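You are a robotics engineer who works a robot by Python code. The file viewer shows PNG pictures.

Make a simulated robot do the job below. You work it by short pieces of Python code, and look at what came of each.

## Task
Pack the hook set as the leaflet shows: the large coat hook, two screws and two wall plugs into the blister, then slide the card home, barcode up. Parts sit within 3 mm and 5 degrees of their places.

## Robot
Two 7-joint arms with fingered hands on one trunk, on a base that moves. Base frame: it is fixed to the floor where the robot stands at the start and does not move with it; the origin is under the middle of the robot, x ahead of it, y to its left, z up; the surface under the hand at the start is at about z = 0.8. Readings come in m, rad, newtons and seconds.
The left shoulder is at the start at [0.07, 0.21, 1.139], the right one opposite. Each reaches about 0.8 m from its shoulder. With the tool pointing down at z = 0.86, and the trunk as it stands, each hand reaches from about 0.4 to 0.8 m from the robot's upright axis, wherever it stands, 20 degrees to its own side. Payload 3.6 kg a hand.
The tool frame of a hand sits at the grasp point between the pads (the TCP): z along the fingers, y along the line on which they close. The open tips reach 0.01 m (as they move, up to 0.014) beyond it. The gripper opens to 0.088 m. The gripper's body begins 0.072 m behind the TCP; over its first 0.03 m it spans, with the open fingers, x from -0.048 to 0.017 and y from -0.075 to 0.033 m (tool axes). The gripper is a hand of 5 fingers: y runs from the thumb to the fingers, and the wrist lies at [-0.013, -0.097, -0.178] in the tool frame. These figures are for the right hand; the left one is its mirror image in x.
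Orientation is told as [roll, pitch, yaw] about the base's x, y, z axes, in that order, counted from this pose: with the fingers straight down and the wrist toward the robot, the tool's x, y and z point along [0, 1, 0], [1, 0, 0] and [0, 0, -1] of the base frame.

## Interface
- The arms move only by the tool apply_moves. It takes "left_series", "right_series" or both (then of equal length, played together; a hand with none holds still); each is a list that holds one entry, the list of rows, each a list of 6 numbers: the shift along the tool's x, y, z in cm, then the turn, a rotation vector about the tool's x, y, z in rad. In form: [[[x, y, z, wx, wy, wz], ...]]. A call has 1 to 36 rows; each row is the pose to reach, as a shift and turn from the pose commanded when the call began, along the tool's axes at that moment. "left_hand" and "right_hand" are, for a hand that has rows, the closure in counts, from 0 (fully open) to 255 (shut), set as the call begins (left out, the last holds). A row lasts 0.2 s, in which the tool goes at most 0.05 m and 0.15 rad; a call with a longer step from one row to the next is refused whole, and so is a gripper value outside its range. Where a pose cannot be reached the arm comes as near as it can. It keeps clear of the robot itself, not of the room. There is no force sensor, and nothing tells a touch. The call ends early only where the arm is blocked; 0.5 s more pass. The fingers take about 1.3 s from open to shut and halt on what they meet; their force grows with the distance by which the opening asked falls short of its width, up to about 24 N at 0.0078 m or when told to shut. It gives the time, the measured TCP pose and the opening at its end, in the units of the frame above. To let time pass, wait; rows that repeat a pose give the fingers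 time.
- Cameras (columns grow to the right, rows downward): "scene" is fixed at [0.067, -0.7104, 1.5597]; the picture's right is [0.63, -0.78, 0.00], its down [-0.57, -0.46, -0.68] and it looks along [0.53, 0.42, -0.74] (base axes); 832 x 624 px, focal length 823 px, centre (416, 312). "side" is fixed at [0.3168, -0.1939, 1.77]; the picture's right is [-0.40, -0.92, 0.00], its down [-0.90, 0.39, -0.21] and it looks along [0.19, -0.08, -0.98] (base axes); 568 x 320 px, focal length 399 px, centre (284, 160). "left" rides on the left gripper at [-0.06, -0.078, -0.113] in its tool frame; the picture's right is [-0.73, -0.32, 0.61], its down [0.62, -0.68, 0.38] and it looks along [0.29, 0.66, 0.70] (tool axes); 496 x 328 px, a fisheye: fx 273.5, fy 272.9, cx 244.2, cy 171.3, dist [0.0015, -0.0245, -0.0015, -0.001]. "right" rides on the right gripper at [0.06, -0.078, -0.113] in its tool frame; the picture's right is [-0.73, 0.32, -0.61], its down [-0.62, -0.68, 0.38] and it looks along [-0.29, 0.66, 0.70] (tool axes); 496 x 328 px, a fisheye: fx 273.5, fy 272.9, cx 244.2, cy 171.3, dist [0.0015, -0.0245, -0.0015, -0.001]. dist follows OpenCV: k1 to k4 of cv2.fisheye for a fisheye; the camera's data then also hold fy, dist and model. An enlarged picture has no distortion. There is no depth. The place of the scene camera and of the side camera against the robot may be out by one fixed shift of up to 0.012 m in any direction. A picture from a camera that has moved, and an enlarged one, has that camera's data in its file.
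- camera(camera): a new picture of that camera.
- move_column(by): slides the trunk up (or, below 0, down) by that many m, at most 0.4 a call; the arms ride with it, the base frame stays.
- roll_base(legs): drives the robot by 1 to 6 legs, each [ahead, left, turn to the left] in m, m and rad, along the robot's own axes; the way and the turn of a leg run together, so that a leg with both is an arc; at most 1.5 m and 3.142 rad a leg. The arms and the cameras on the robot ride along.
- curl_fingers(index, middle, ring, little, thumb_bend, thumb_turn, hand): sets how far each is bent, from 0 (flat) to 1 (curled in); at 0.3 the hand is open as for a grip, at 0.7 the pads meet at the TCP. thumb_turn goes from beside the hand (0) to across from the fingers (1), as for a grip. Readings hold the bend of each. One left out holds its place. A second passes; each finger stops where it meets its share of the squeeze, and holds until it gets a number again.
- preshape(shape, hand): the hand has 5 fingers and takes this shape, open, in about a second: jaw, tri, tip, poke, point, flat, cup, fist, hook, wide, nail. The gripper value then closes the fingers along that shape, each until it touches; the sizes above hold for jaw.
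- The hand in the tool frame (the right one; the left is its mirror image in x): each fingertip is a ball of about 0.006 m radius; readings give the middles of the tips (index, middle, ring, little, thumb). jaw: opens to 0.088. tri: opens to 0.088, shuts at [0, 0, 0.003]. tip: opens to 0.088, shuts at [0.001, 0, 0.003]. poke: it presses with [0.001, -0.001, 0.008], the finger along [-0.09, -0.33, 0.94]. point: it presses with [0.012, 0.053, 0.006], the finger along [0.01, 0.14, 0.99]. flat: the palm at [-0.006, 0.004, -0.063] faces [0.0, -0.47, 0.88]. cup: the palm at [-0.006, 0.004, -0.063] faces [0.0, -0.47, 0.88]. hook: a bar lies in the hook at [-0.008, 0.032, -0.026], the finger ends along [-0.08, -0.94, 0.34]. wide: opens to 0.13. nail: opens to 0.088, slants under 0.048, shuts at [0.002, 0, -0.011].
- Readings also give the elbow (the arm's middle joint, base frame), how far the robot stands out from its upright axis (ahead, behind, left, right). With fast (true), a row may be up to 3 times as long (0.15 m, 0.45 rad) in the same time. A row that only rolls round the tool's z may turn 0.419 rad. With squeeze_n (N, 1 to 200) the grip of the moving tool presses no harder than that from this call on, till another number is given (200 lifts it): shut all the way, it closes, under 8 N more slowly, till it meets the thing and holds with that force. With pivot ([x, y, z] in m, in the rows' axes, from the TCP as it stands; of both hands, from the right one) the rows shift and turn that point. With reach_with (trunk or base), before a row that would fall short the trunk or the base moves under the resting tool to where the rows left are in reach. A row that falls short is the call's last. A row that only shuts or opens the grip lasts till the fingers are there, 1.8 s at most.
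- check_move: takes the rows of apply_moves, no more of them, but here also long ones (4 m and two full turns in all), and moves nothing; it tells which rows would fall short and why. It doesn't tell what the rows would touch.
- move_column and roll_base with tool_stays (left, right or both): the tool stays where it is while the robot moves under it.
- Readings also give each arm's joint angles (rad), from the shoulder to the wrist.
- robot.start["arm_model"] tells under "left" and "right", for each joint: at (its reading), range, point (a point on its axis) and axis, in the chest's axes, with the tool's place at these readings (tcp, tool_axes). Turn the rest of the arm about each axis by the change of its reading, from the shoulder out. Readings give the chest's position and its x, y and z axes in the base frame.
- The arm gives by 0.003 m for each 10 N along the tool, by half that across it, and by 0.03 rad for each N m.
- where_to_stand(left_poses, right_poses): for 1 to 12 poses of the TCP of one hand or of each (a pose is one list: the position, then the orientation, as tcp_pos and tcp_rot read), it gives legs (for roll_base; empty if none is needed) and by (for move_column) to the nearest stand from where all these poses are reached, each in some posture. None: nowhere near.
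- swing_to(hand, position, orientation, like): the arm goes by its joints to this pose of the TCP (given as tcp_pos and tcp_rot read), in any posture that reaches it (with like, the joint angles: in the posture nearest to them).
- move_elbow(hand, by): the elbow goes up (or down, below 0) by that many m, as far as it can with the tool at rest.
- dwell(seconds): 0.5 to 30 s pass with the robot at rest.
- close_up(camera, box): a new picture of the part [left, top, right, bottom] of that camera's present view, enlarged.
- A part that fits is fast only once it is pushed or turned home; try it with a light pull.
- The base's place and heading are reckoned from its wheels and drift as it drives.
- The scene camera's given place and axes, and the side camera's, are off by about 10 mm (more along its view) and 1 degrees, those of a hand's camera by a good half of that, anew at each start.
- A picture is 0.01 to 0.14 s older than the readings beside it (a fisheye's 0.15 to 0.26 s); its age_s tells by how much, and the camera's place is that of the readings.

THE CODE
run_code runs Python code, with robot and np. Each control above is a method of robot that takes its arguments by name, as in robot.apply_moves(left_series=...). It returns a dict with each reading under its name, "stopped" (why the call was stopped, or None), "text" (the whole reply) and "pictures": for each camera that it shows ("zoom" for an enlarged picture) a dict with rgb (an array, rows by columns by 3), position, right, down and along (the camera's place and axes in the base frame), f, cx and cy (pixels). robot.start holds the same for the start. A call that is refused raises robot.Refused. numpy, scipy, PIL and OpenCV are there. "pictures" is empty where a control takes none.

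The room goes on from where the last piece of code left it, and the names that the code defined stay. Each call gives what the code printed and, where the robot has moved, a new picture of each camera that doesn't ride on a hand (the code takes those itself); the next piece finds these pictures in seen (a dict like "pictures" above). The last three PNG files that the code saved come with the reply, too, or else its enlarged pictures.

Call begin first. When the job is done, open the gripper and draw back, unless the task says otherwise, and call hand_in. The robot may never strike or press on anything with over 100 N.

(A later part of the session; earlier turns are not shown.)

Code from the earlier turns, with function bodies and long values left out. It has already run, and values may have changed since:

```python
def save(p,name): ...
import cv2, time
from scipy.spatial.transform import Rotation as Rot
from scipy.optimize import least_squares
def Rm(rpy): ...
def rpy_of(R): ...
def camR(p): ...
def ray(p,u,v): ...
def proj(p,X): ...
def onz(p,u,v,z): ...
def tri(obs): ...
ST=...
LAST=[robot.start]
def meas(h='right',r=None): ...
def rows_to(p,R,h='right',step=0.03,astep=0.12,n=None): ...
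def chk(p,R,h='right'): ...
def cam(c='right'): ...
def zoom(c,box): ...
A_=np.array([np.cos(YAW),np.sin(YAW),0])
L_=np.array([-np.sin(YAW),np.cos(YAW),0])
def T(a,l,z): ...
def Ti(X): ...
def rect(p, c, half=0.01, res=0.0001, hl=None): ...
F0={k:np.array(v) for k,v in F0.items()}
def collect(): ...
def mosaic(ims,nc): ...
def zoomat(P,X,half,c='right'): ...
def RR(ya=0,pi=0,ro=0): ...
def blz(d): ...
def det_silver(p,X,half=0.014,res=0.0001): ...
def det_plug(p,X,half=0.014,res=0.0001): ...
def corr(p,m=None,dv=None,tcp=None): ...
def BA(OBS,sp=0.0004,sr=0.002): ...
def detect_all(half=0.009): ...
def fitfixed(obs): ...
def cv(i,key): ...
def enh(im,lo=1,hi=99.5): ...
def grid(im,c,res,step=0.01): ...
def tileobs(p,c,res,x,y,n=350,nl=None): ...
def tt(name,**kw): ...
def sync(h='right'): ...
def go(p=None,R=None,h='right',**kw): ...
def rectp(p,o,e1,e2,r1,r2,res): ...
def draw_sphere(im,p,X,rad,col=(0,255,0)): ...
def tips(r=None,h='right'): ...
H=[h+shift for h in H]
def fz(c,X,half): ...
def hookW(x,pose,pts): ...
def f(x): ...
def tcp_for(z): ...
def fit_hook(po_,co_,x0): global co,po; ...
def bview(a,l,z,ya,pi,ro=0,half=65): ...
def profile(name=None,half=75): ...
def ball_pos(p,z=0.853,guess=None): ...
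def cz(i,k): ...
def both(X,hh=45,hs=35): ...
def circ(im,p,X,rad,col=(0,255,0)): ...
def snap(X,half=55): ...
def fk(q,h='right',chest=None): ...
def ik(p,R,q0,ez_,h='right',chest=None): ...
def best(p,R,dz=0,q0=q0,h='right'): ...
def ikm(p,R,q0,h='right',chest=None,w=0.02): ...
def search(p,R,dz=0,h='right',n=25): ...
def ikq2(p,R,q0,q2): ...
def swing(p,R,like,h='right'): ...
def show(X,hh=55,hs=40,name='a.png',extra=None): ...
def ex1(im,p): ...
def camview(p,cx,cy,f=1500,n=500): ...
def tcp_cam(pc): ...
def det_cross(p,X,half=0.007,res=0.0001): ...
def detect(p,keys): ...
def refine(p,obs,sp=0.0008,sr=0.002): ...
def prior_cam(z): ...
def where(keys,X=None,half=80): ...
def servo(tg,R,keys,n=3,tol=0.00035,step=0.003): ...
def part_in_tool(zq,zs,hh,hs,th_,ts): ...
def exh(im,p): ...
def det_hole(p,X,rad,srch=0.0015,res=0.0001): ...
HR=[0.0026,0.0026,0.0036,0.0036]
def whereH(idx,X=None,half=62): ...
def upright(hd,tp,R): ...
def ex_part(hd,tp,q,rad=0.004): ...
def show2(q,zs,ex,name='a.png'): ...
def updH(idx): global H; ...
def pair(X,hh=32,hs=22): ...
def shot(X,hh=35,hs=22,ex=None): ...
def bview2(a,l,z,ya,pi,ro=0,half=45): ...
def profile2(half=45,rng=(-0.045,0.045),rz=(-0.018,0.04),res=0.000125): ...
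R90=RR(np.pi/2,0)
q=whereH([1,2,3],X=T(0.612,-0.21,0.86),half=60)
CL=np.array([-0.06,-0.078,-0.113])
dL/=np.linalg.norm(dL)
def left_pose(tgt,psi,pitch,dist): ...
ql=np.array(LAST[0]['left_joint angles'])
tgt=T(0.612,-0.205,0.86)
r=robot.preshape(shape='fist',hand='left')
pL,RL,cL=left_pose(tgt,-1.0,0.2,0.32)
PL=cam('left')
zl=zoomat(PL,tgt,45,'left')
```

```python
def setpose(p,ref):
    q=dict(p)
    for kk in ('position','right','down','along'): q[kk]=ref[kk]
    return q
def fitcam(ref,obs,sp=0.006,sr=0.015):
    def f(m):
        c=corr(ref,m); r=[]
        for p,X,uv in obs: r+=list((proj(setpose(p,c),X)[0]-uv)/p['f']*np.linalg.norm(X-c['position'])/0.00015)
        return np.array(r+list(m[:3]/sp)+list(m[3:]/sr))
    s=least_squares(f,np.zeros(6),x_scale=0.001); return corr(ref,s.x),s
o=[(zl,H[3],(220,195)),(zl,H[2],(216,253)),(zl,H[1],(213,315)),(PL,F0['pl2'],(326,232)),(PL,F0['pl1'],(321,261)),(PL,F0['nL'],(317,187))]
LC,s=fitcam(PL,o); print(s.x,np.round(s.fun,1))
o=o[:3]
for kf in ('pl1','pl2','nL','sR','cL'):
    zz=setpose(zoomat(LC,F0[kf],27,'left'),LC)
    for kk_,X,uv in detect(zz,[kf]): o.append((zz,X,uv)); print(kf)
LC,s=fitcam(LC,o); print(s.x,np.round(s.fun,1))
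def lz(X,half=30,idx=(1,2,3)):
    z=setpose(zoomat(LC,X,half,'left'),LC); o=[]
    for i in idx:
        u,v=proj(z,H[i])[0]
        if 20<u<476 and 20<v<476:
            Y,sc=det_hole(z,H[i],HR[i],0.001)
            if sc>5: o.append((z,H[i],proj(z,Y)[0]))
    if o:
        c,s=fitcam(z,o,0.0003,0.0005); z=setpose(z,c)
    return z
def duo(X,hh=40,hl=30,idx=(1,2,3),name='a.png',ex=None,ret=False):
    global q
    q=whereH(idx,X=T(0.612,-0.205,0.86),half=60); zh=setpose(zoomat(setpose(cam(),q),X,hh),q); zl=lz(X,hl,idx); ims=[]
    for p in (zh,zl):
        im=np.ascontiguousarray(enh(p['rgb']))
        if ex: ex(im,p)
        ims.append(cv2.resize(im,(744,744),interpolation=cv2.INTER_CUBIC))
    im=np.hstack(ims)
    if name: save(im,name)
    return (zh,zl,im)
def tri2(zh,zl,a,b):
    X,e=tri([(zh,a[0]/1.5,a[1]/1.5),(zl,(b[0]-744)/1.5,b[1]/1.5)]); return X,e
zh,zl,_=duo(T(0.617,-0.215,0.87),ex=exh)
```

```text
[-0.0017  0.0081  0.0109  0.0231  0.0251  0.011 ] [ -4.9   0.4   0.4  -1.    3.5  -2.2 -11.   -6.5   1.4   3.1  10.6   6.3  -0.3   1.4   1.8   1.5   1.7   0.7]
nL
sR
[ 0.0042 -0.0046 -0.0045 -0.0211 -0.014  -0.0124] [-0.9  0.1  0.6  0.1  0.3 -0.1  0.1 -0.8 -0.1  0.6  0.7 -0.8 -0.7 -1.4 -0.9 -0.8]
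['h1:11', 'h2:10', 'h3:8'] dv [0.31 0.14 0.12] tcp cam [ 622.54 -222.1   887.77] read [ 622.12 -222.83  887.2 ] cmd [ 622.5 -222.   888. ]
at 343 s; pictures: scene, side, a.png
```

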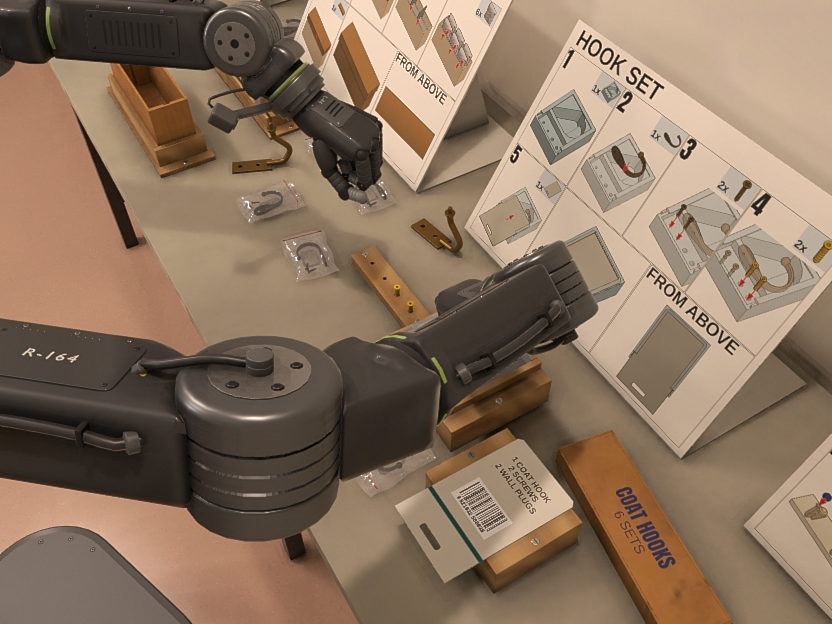

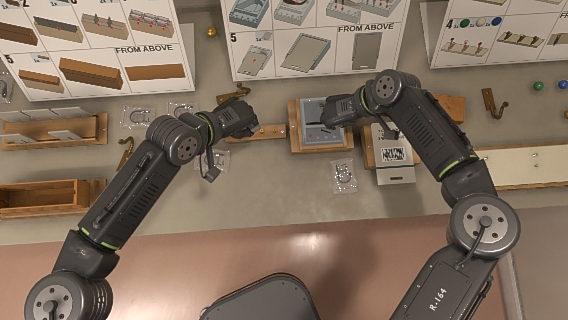

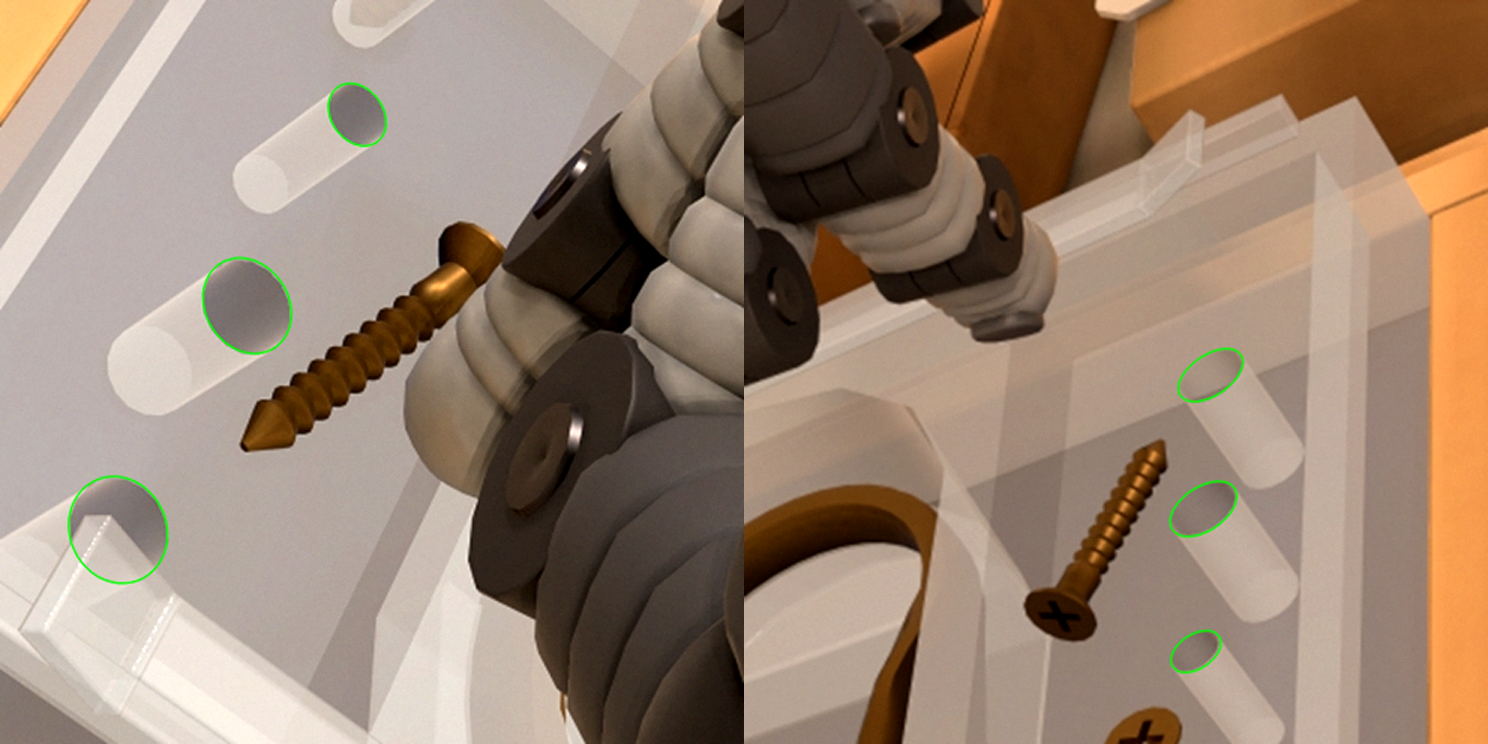

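```python
X,e=tri2(zh,zl,(487,413),(1003,277)); pc,Rc=tcp_cam(q); print('ball',Ti(X)*1000,e,'tool',(X-pc)@Rc*1000,'r',83/1.5/zh['f']*np.linalg.norm(X-zh['position'])*1000)
POKE=(X-pc)@Rc
Y,e=tri2(zh,zl,(244,448),(1161,440)); print('tip',Ti(Y)*1000,e)
print('head',Ti(onz(zl,(1061-744)/1.5,614/1.5,0.8592))*1000)
def poke_to(a,l,z,step=0.002,R=None):
    R=R90 if R is None else R
    return go(T(a,l,z)-R@POKE,R,step=step,quiet=True)
poke_to(0.6222,-0.2225,0.866,0.004)
zh,zl,_=duo(T(0.617,-0.215,0.86),idx=(1,2))
```

```text
ball [ 620.2326 -222.2792  882.6829] [0.18, 0.18] tool [ 2.2797 -0.1681  5.0994] r 5.142660990193951
tip [ 615.4015 -219.2534  856.932 ] [0.1, 0.1]
head [ 624.2193 -196.0826  859.2   ]
['h1:11', 'h2:10'] dv [-0.03  0.58  0.23] tcp cam [ 625.03 -221.99  871.5 ] read [ 625.42 -223.13  871.3 ] cmd [ 624.48 -222.33  871.1 ]
at 345 s; pictures: scene, side, a.png
```

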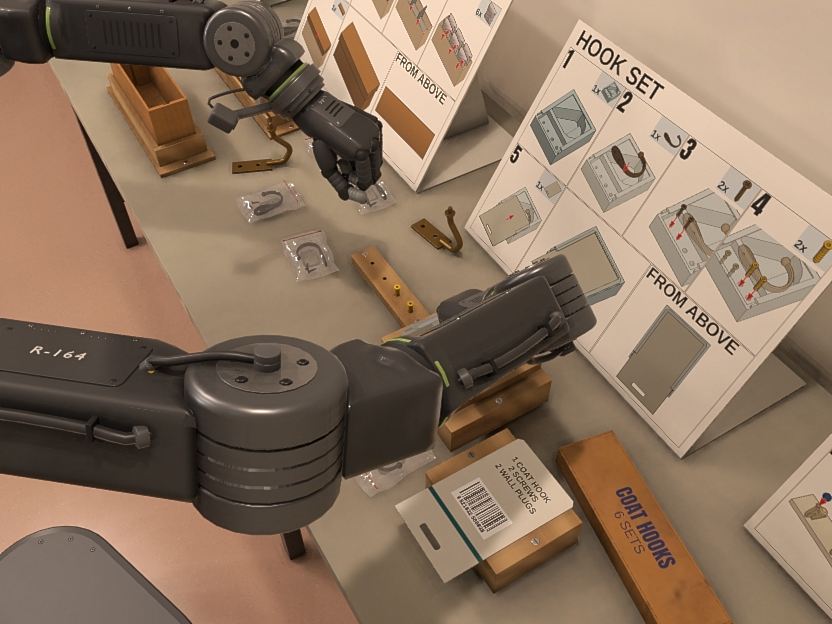

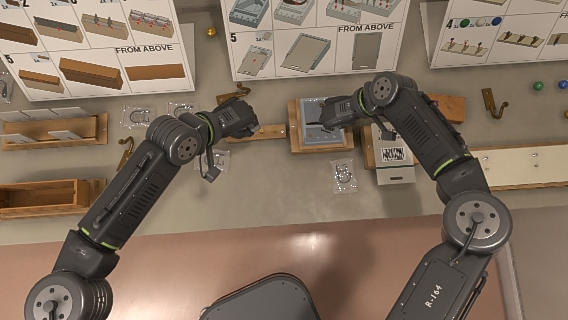

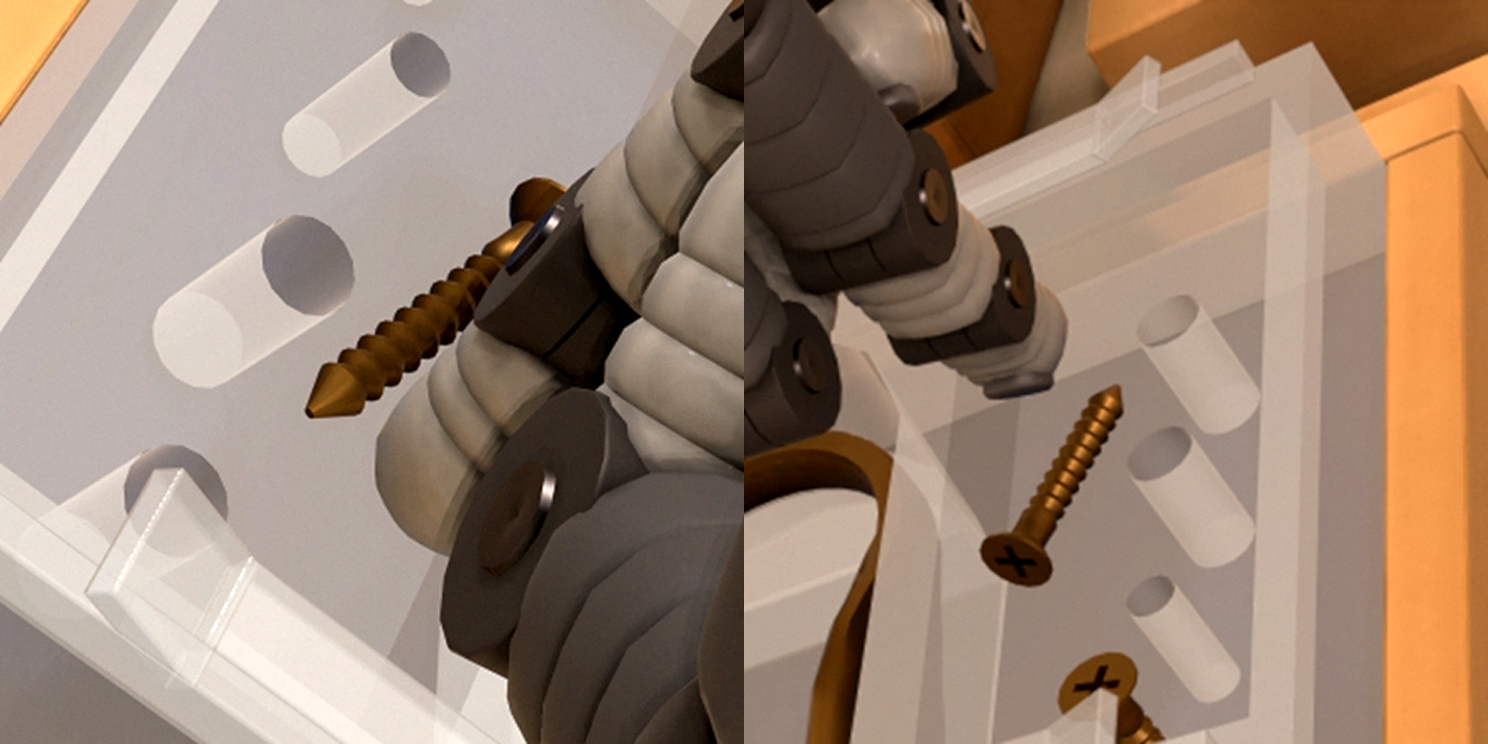

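```python
poke_to(0.6218,-0.2225,0.8615,0.0015); poke_to(0.6218,-0.2185,0.8615,0.0015)
zh,zl,a=duo(T(0.617,-0.212,0.858),idx=(1,2),name=None)
poke_to(0.616,-0.2175,0.8615,0.001)
zh,zl,b=duo(T(0.612,-0.212,0.858),idx=(1,2),name=None); save(np.vstack([a,b]),'a.png')
```

```text
['h1:11', 'h2:10'] dv [-0.13  0.77  0.3 ] tcp cam [ 624.23 -218.29  866.67] read [ 625.11 -219.63  865.9 ] cmd [ 624.08 -218.33  866.6 ]
['h1:11', 'h2:7'] dv [0.32 0.38 0.03] tcp cam [ 618.61 -217.2   866.91] read [ 618.75 -218.2   867.3 ] cmd [ 618.28 -217.33  866.6 ]
at 349 s; pictures: scene, side, a.png
```

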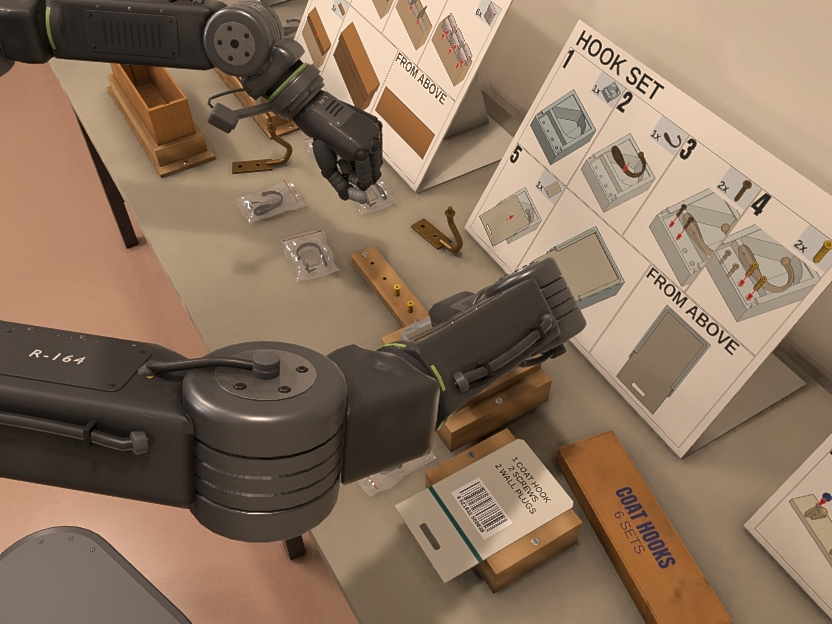

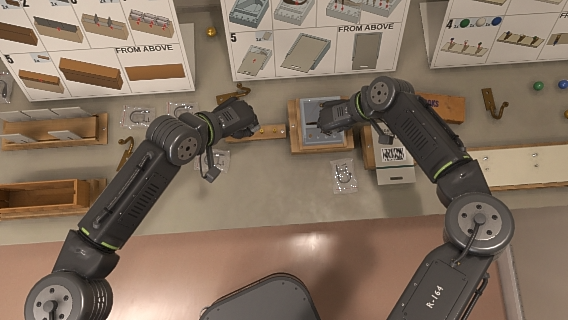

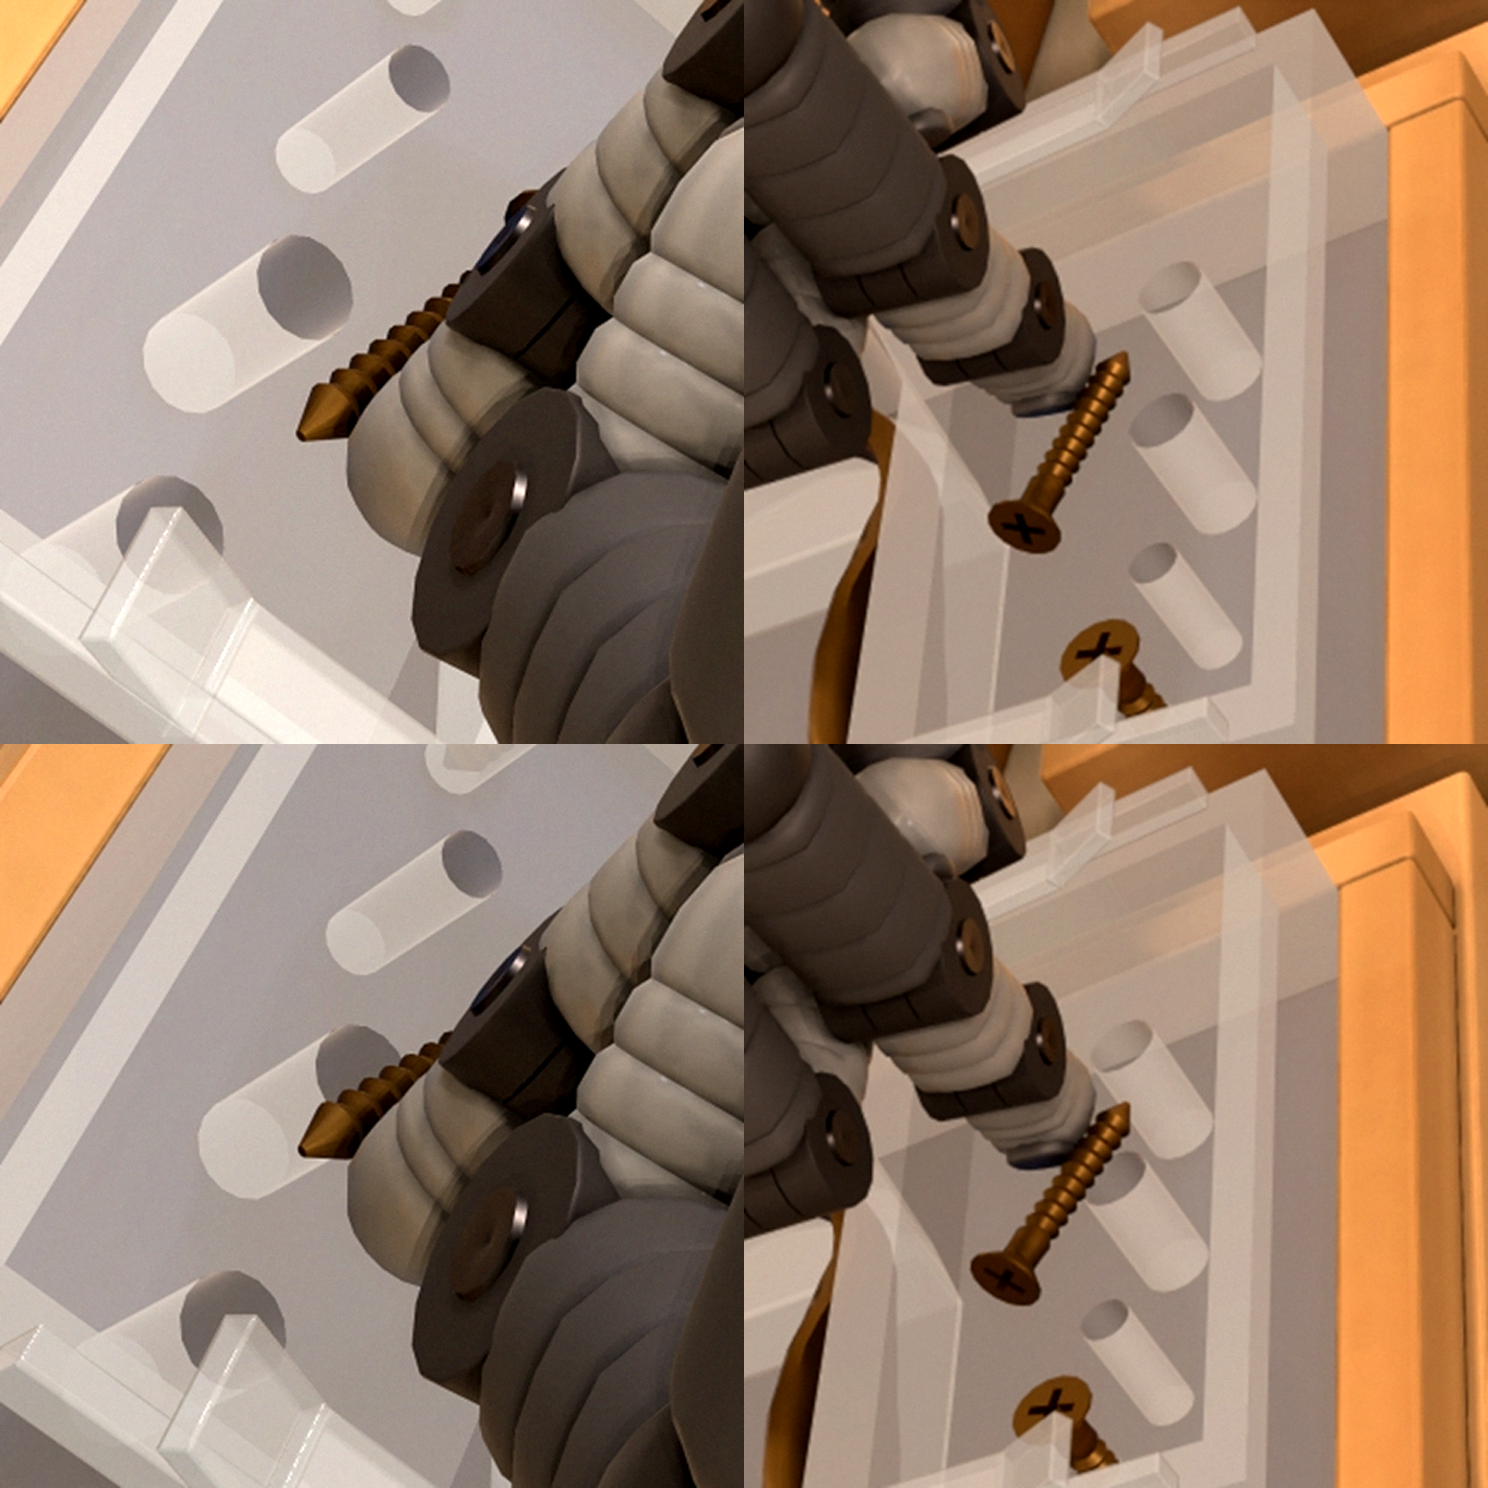

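```python
print('head',Ti(onz(zl,(1006-744)/1.5,534/1.5,0.8592))*1000,'tip',Ti(onz(zl,(1128-744)/1.5,359/1.5,0.8569))*1000)
def topL(z=0.858):
    zl=lz(T(0.612,-0.203,0.858),32,(1,2,3)); return rectp(zl,T(0,0,z),-L_,A_,(0.16,0.243),(0.588,0.636),0.000125)
ims=[]
for a,l in ((0.611,-0.2150),(0.607,-0.2115)):
    poke_to(a,l,0.8615,0.001); LAST[0]=robot.dwell(seconds=0.5); ims.append(topL())
save(np.hstack(ims),'a.png')
```

```text
head [ 620.1462 -195.0099  859.2   ] tip [ 608.7182 -216.9666  856.9   ]
at 353 s; pictures: scene, side, a.png
```

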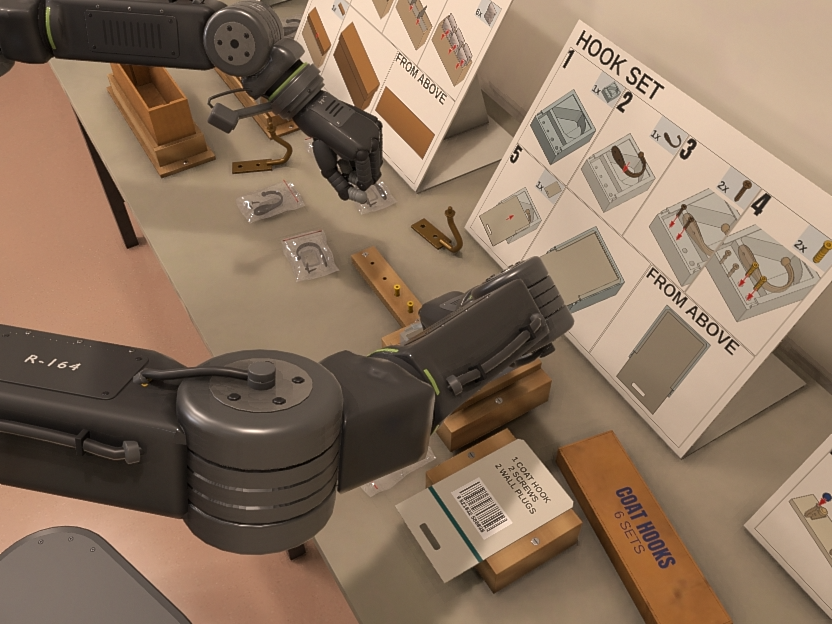

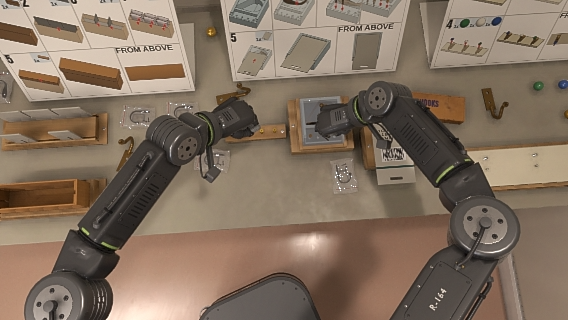

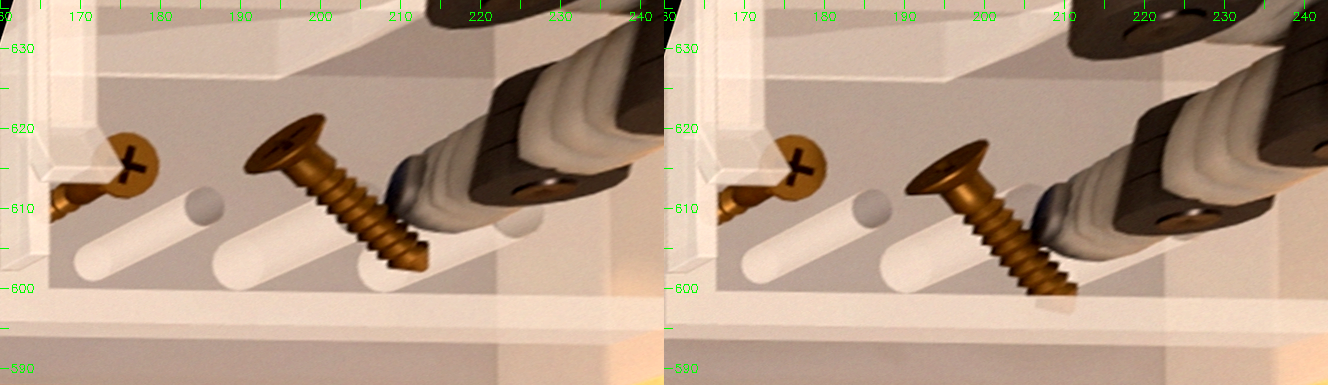

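```python
poke_to(0.609,-0.214,0.8625,0.002); poke_to(0.609,-0.214,0.878,0.004); poke_to(0.6035,-0.190,0.878,0.008); poke_to(0.6035,-0.190,0.8615,0.003)
LAST[0]=robot.dwell(seconds=0.5)
def topH(z=0.858):
    global q
    q=whereH((1,2,3),X=T(0.612,-0.205,0.86),half=62); return rectp(q,T(0,0,z),-L_,A_,(0.16,0.243),(0.588,0.636),0.000125)
ims=[topL(),topH()]
for a,l in ((0.6095,-0.1965),(0.6135,-0.2015)):
    poke_to(a,l,0.8615,0.001); h_=topH(); ims+=[topL(),h_]
save(mosaic(ims,2),'a.png')
```

```text
['h2:9', 'h3:8'] dv [-0.05  0.51  0.17] tcp cam [ 605.73 -189.49  866.96] read [ 606.27 -190.27  867.1 ] cmd [ 605.78 -189.83  866.6 ]
['h2:9', 'h3:9'] dv [ 0.29 -0.13 -0.05] tcp cam [ 611.62 -195.91  866.94] read [ 610.96 -195.92  867.1 ] cmd [ 611.78 -196.33  866.6 ]
['h1:6', 'h2:8', 'h3:9'] dv [0.7  0.31 0.  ] tcp cam [ 616.12 -200.96  866.84] read [ 615.69 -202.29  867.2 ] cmd [ 615.78 -201.33  866.6 ]
at 364 s; pictures: scene, side, a.png
```

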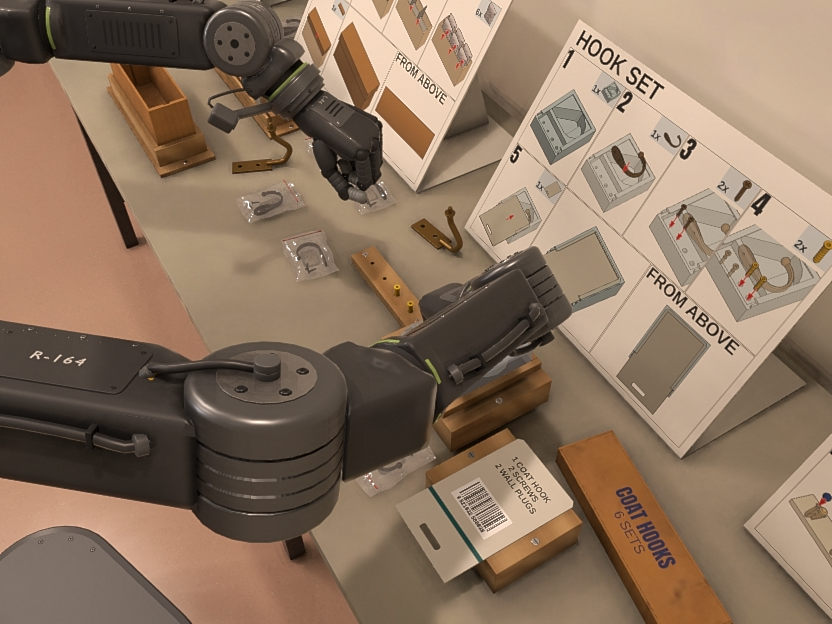

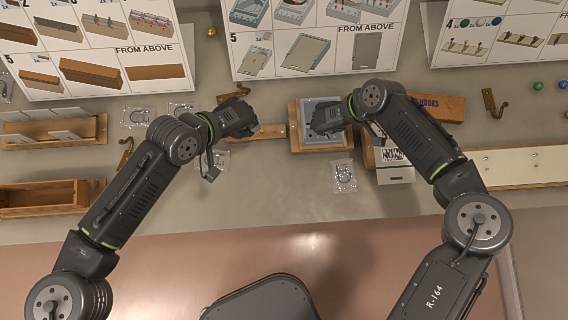

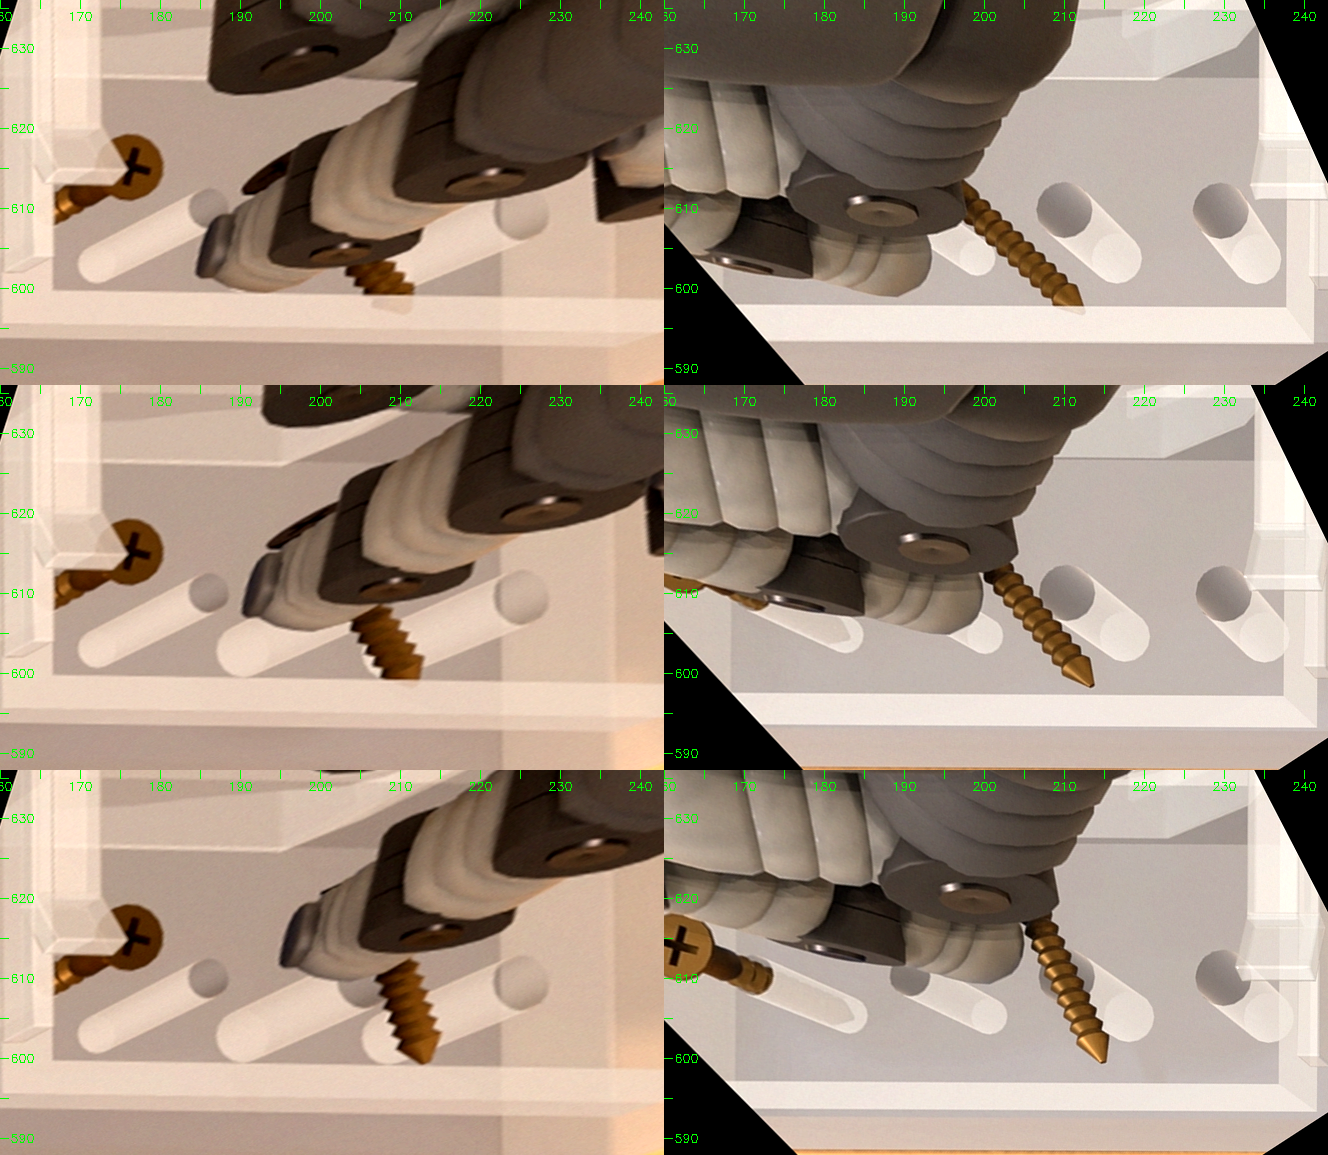

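```python
poke_to(0.612,-0.199,0.8625,0.002); poke_to(0.612,-0.199,0.878,0.004); poke_to(0.607,-0.2235,0.878,0.008); poke_to(0.607,-0.2235,0.8615,0.003)
ims=[]
for a,l in ((0.6055,-0.2165),(0.6035,-0.2115)):
    poke_to(a,l,0.8615,0.001); h_=topH(); ims+=[topL(),h_]
save(mosaic(ims,2),'a.png')
```

```text
['h3:9'] dv [0.03 0.73 0.29] tcp cam [ 607.88 -215.91  866.96] read [ 608.55 -217.3   866.9 ] cmd [ 607.78 -216.33  866.6 ]
['h1:4', 'h2:4', 'h3:9'] dv [ 1.15  0.44 -1.47] tcp cam [ 606.76 -210.82  865.49] read [ 605.41 -211.83  866.7 ] cmd [ 605.78 -211.33  866.6 ]
at 374 s; pictures: scene, side, a.png
```

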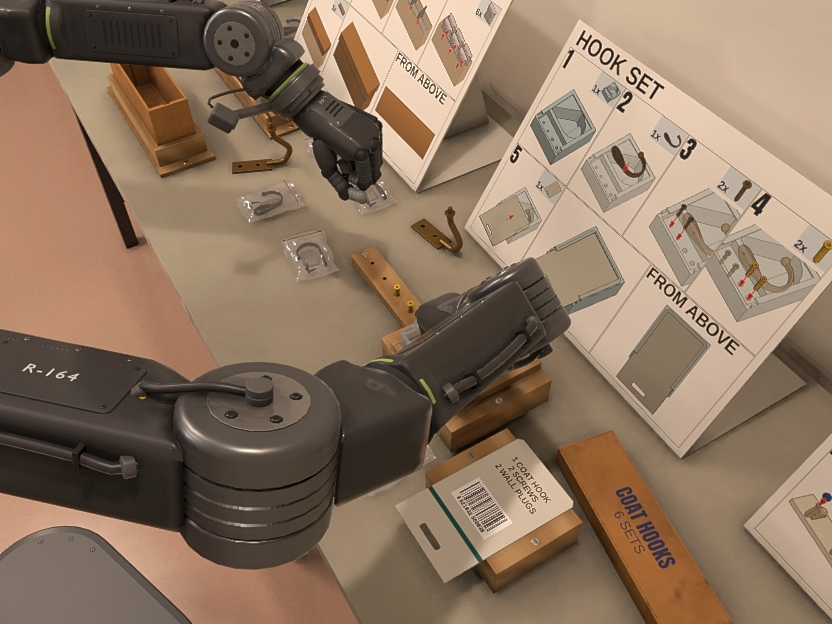

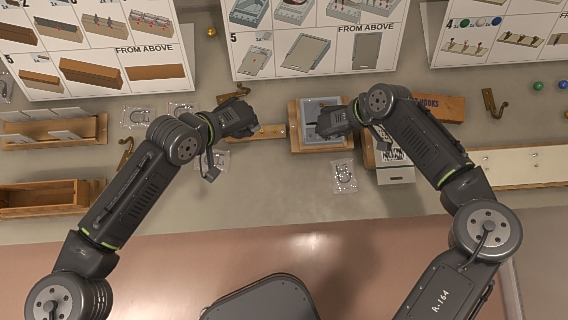

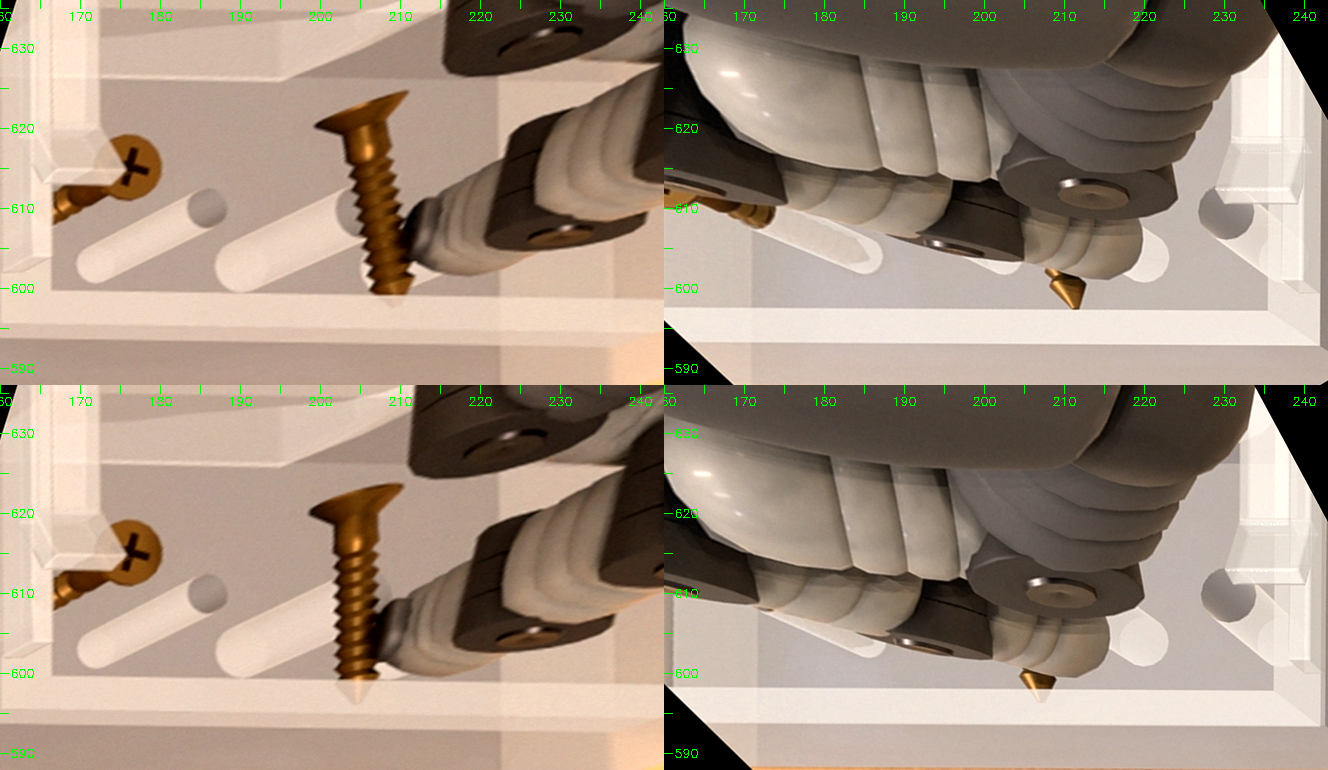

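```python
poke_to(0.6045,-0.215,0.8625,0.002); poke_to(0.6045,-0.215,0.90,0.006)
r=robot.preshape(shape='tip',hand='right'); LAST[0]=r
go(T(0.622,-0.2035,0.905),R90,grip=220,hold=4,squeeze_n=2,quiet=True)
go(T(0.622,-0.2035,0.885),R90,step=0.005,quiet=True)
zh,zl,_=duo(T(0.616,-0.2035,0.868),45,32,idx=(1,3))
```

```text
['h1:10', 'h3:8'] dv [-0.1   0.72 -0.01] tcp cam [ 622.26 -202.68  885.24] read [ 622.93 -203.2   884.9 ] cmd [ 622.  -203.5  885. ]
at 381 s; pictures: scene, side, a.png
```

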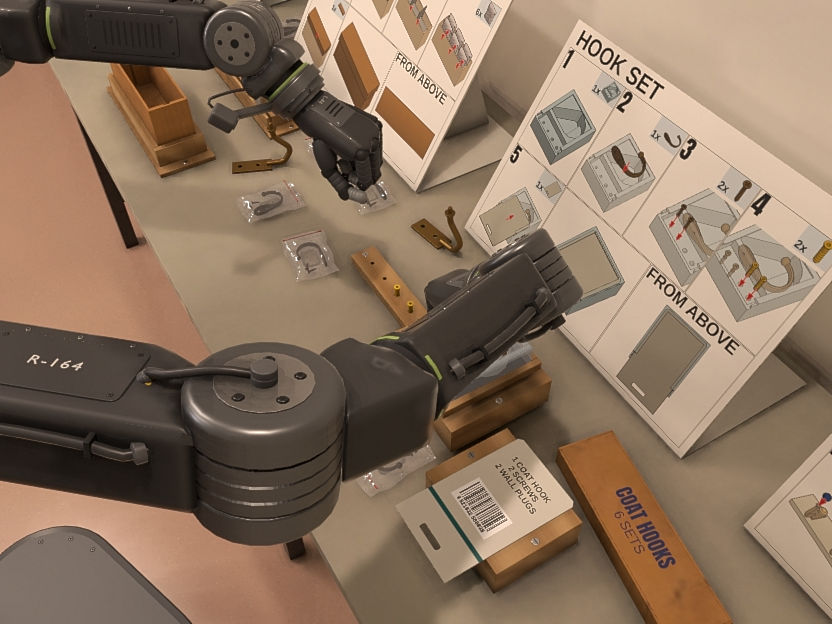

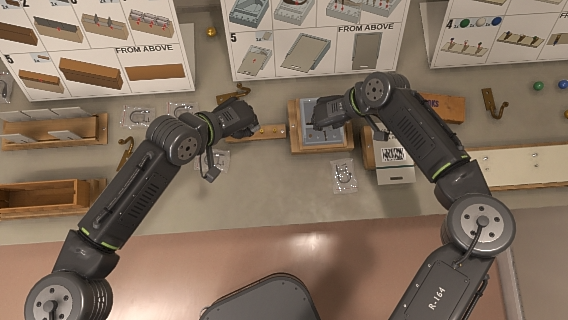

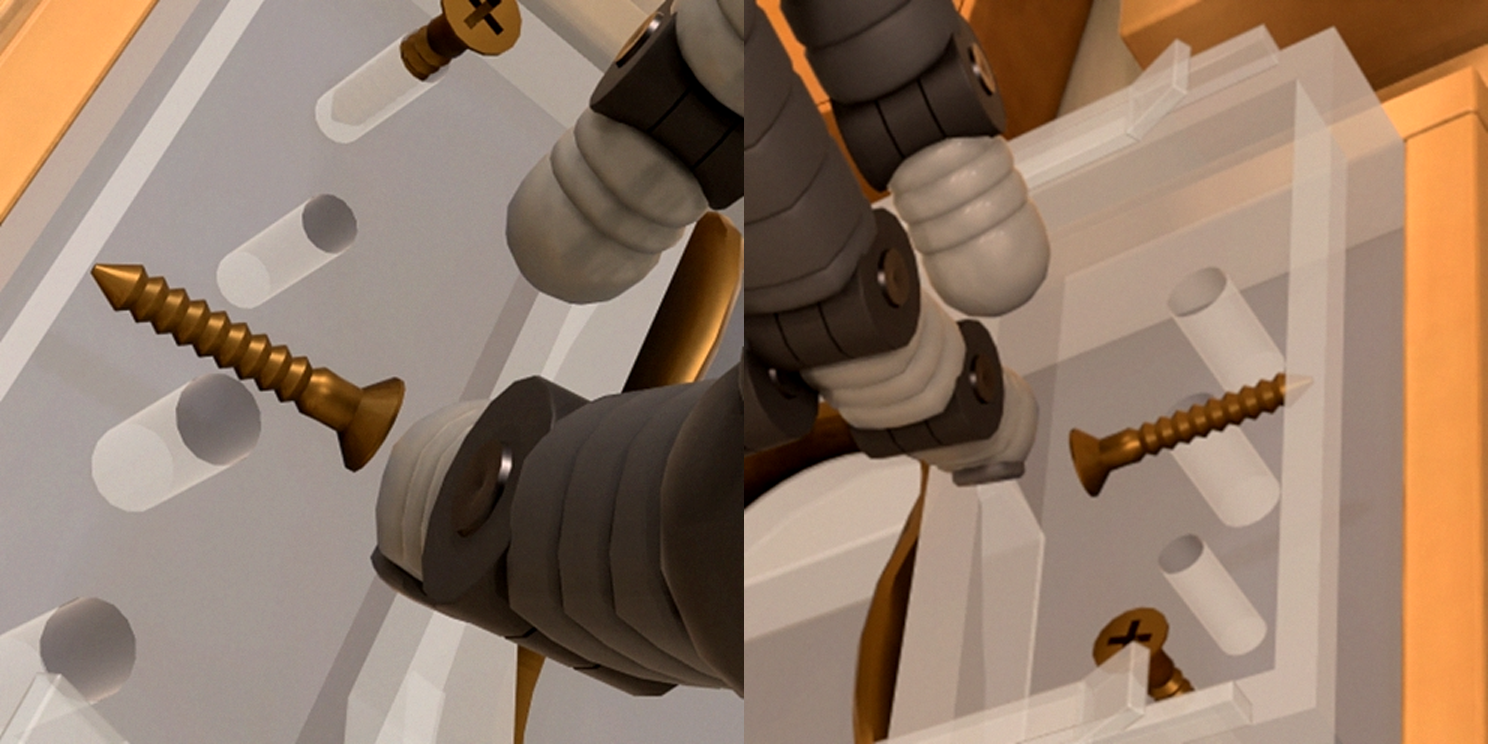

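```python
pc,Rc=tcp_cam(q)
hdW,e=tri2(zh,zl,(372,424),(1082,462)); print('head',Ti(hdW)*1000,e)
tpW,e=tri2(zh,zl,(93,270),(1312,381)); print('tip',Ti(tpW)*1000,e)
for nm,a,b in (('index',(586,225),(984,420)),('thumb',(470,497),(987,254))):
    X,e=tri2(zh,zl,a,b); print(nm,(X-pc)@Rc*1000,e)
axs=(hdW-tpW)/np.linalg.norm(hdW-tpW); ang=np.arctan2(Ti(axs)[1],Ti(axs)[0]); print(np.degrees(ang))
Rk=RR(np.pi/2+ang,0); PIN2=np.array([0.0008,-0.0007,0.0])
tg=hdW-axs*0.0003-Rk@PIN2; tg[2]=0.875; print(Ti(tg))
go(tg,Rk,step=0.003,quiet=True); q=whereH((1,3),X=T(0.612,-0.205,0.86),half=60); e=tg-tcp_cam(q)[0]; e[2]=0
tg[2]=0.8685; go(tg+e*0.7,Rk,step=0.002,quiet=True); print(LAST[0]['right_fingertips'])
zh,zl,_=duo(T(0.616,-0.2035,0.862),35,27,idx=(1,3))
```

```text
head [ 621.2067 -203.5253  858.9172] [0.21, 0.21]
tip [ 596.7689 -205.8261  856.7185] [0.09, 0.09]
index [ 0.8568 10.9381  5.3837] [0.03, 0.03]
thumb [  0.4001 -13.481    4.4434] [0.4, 0.4]
5.3784449944678006
[ 0.6216 -0.2028  0.875 ]
['h1:11', 'h3:8'] dv [ 0.01  0.9  -0.19] tcp cam [ 621.65 -202.74  875.97] read [ 622.1  -204.45  877.2 ] cmd [ 621.64 -202.78  875.  ]
[[0.0, 0.0109, 0.0036], [-0.0071, -0.0028, -0.0384], [-0.0212, -0.0068, -0.0461], [-0.0303, -0.007, -0.0515], [-0.0003, -0.0129, 0.0031]]
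['h1:11', 'h3:7'] dv [-0.25  0.23 -0.44] tcp cam [ 621.27 -202.49  868.01] read [ 621.65 -202.6   868.7 ] cmd [ 621.63 -202.81  868.5 ]
at 385 s; pictures: scene, side, a.png
```

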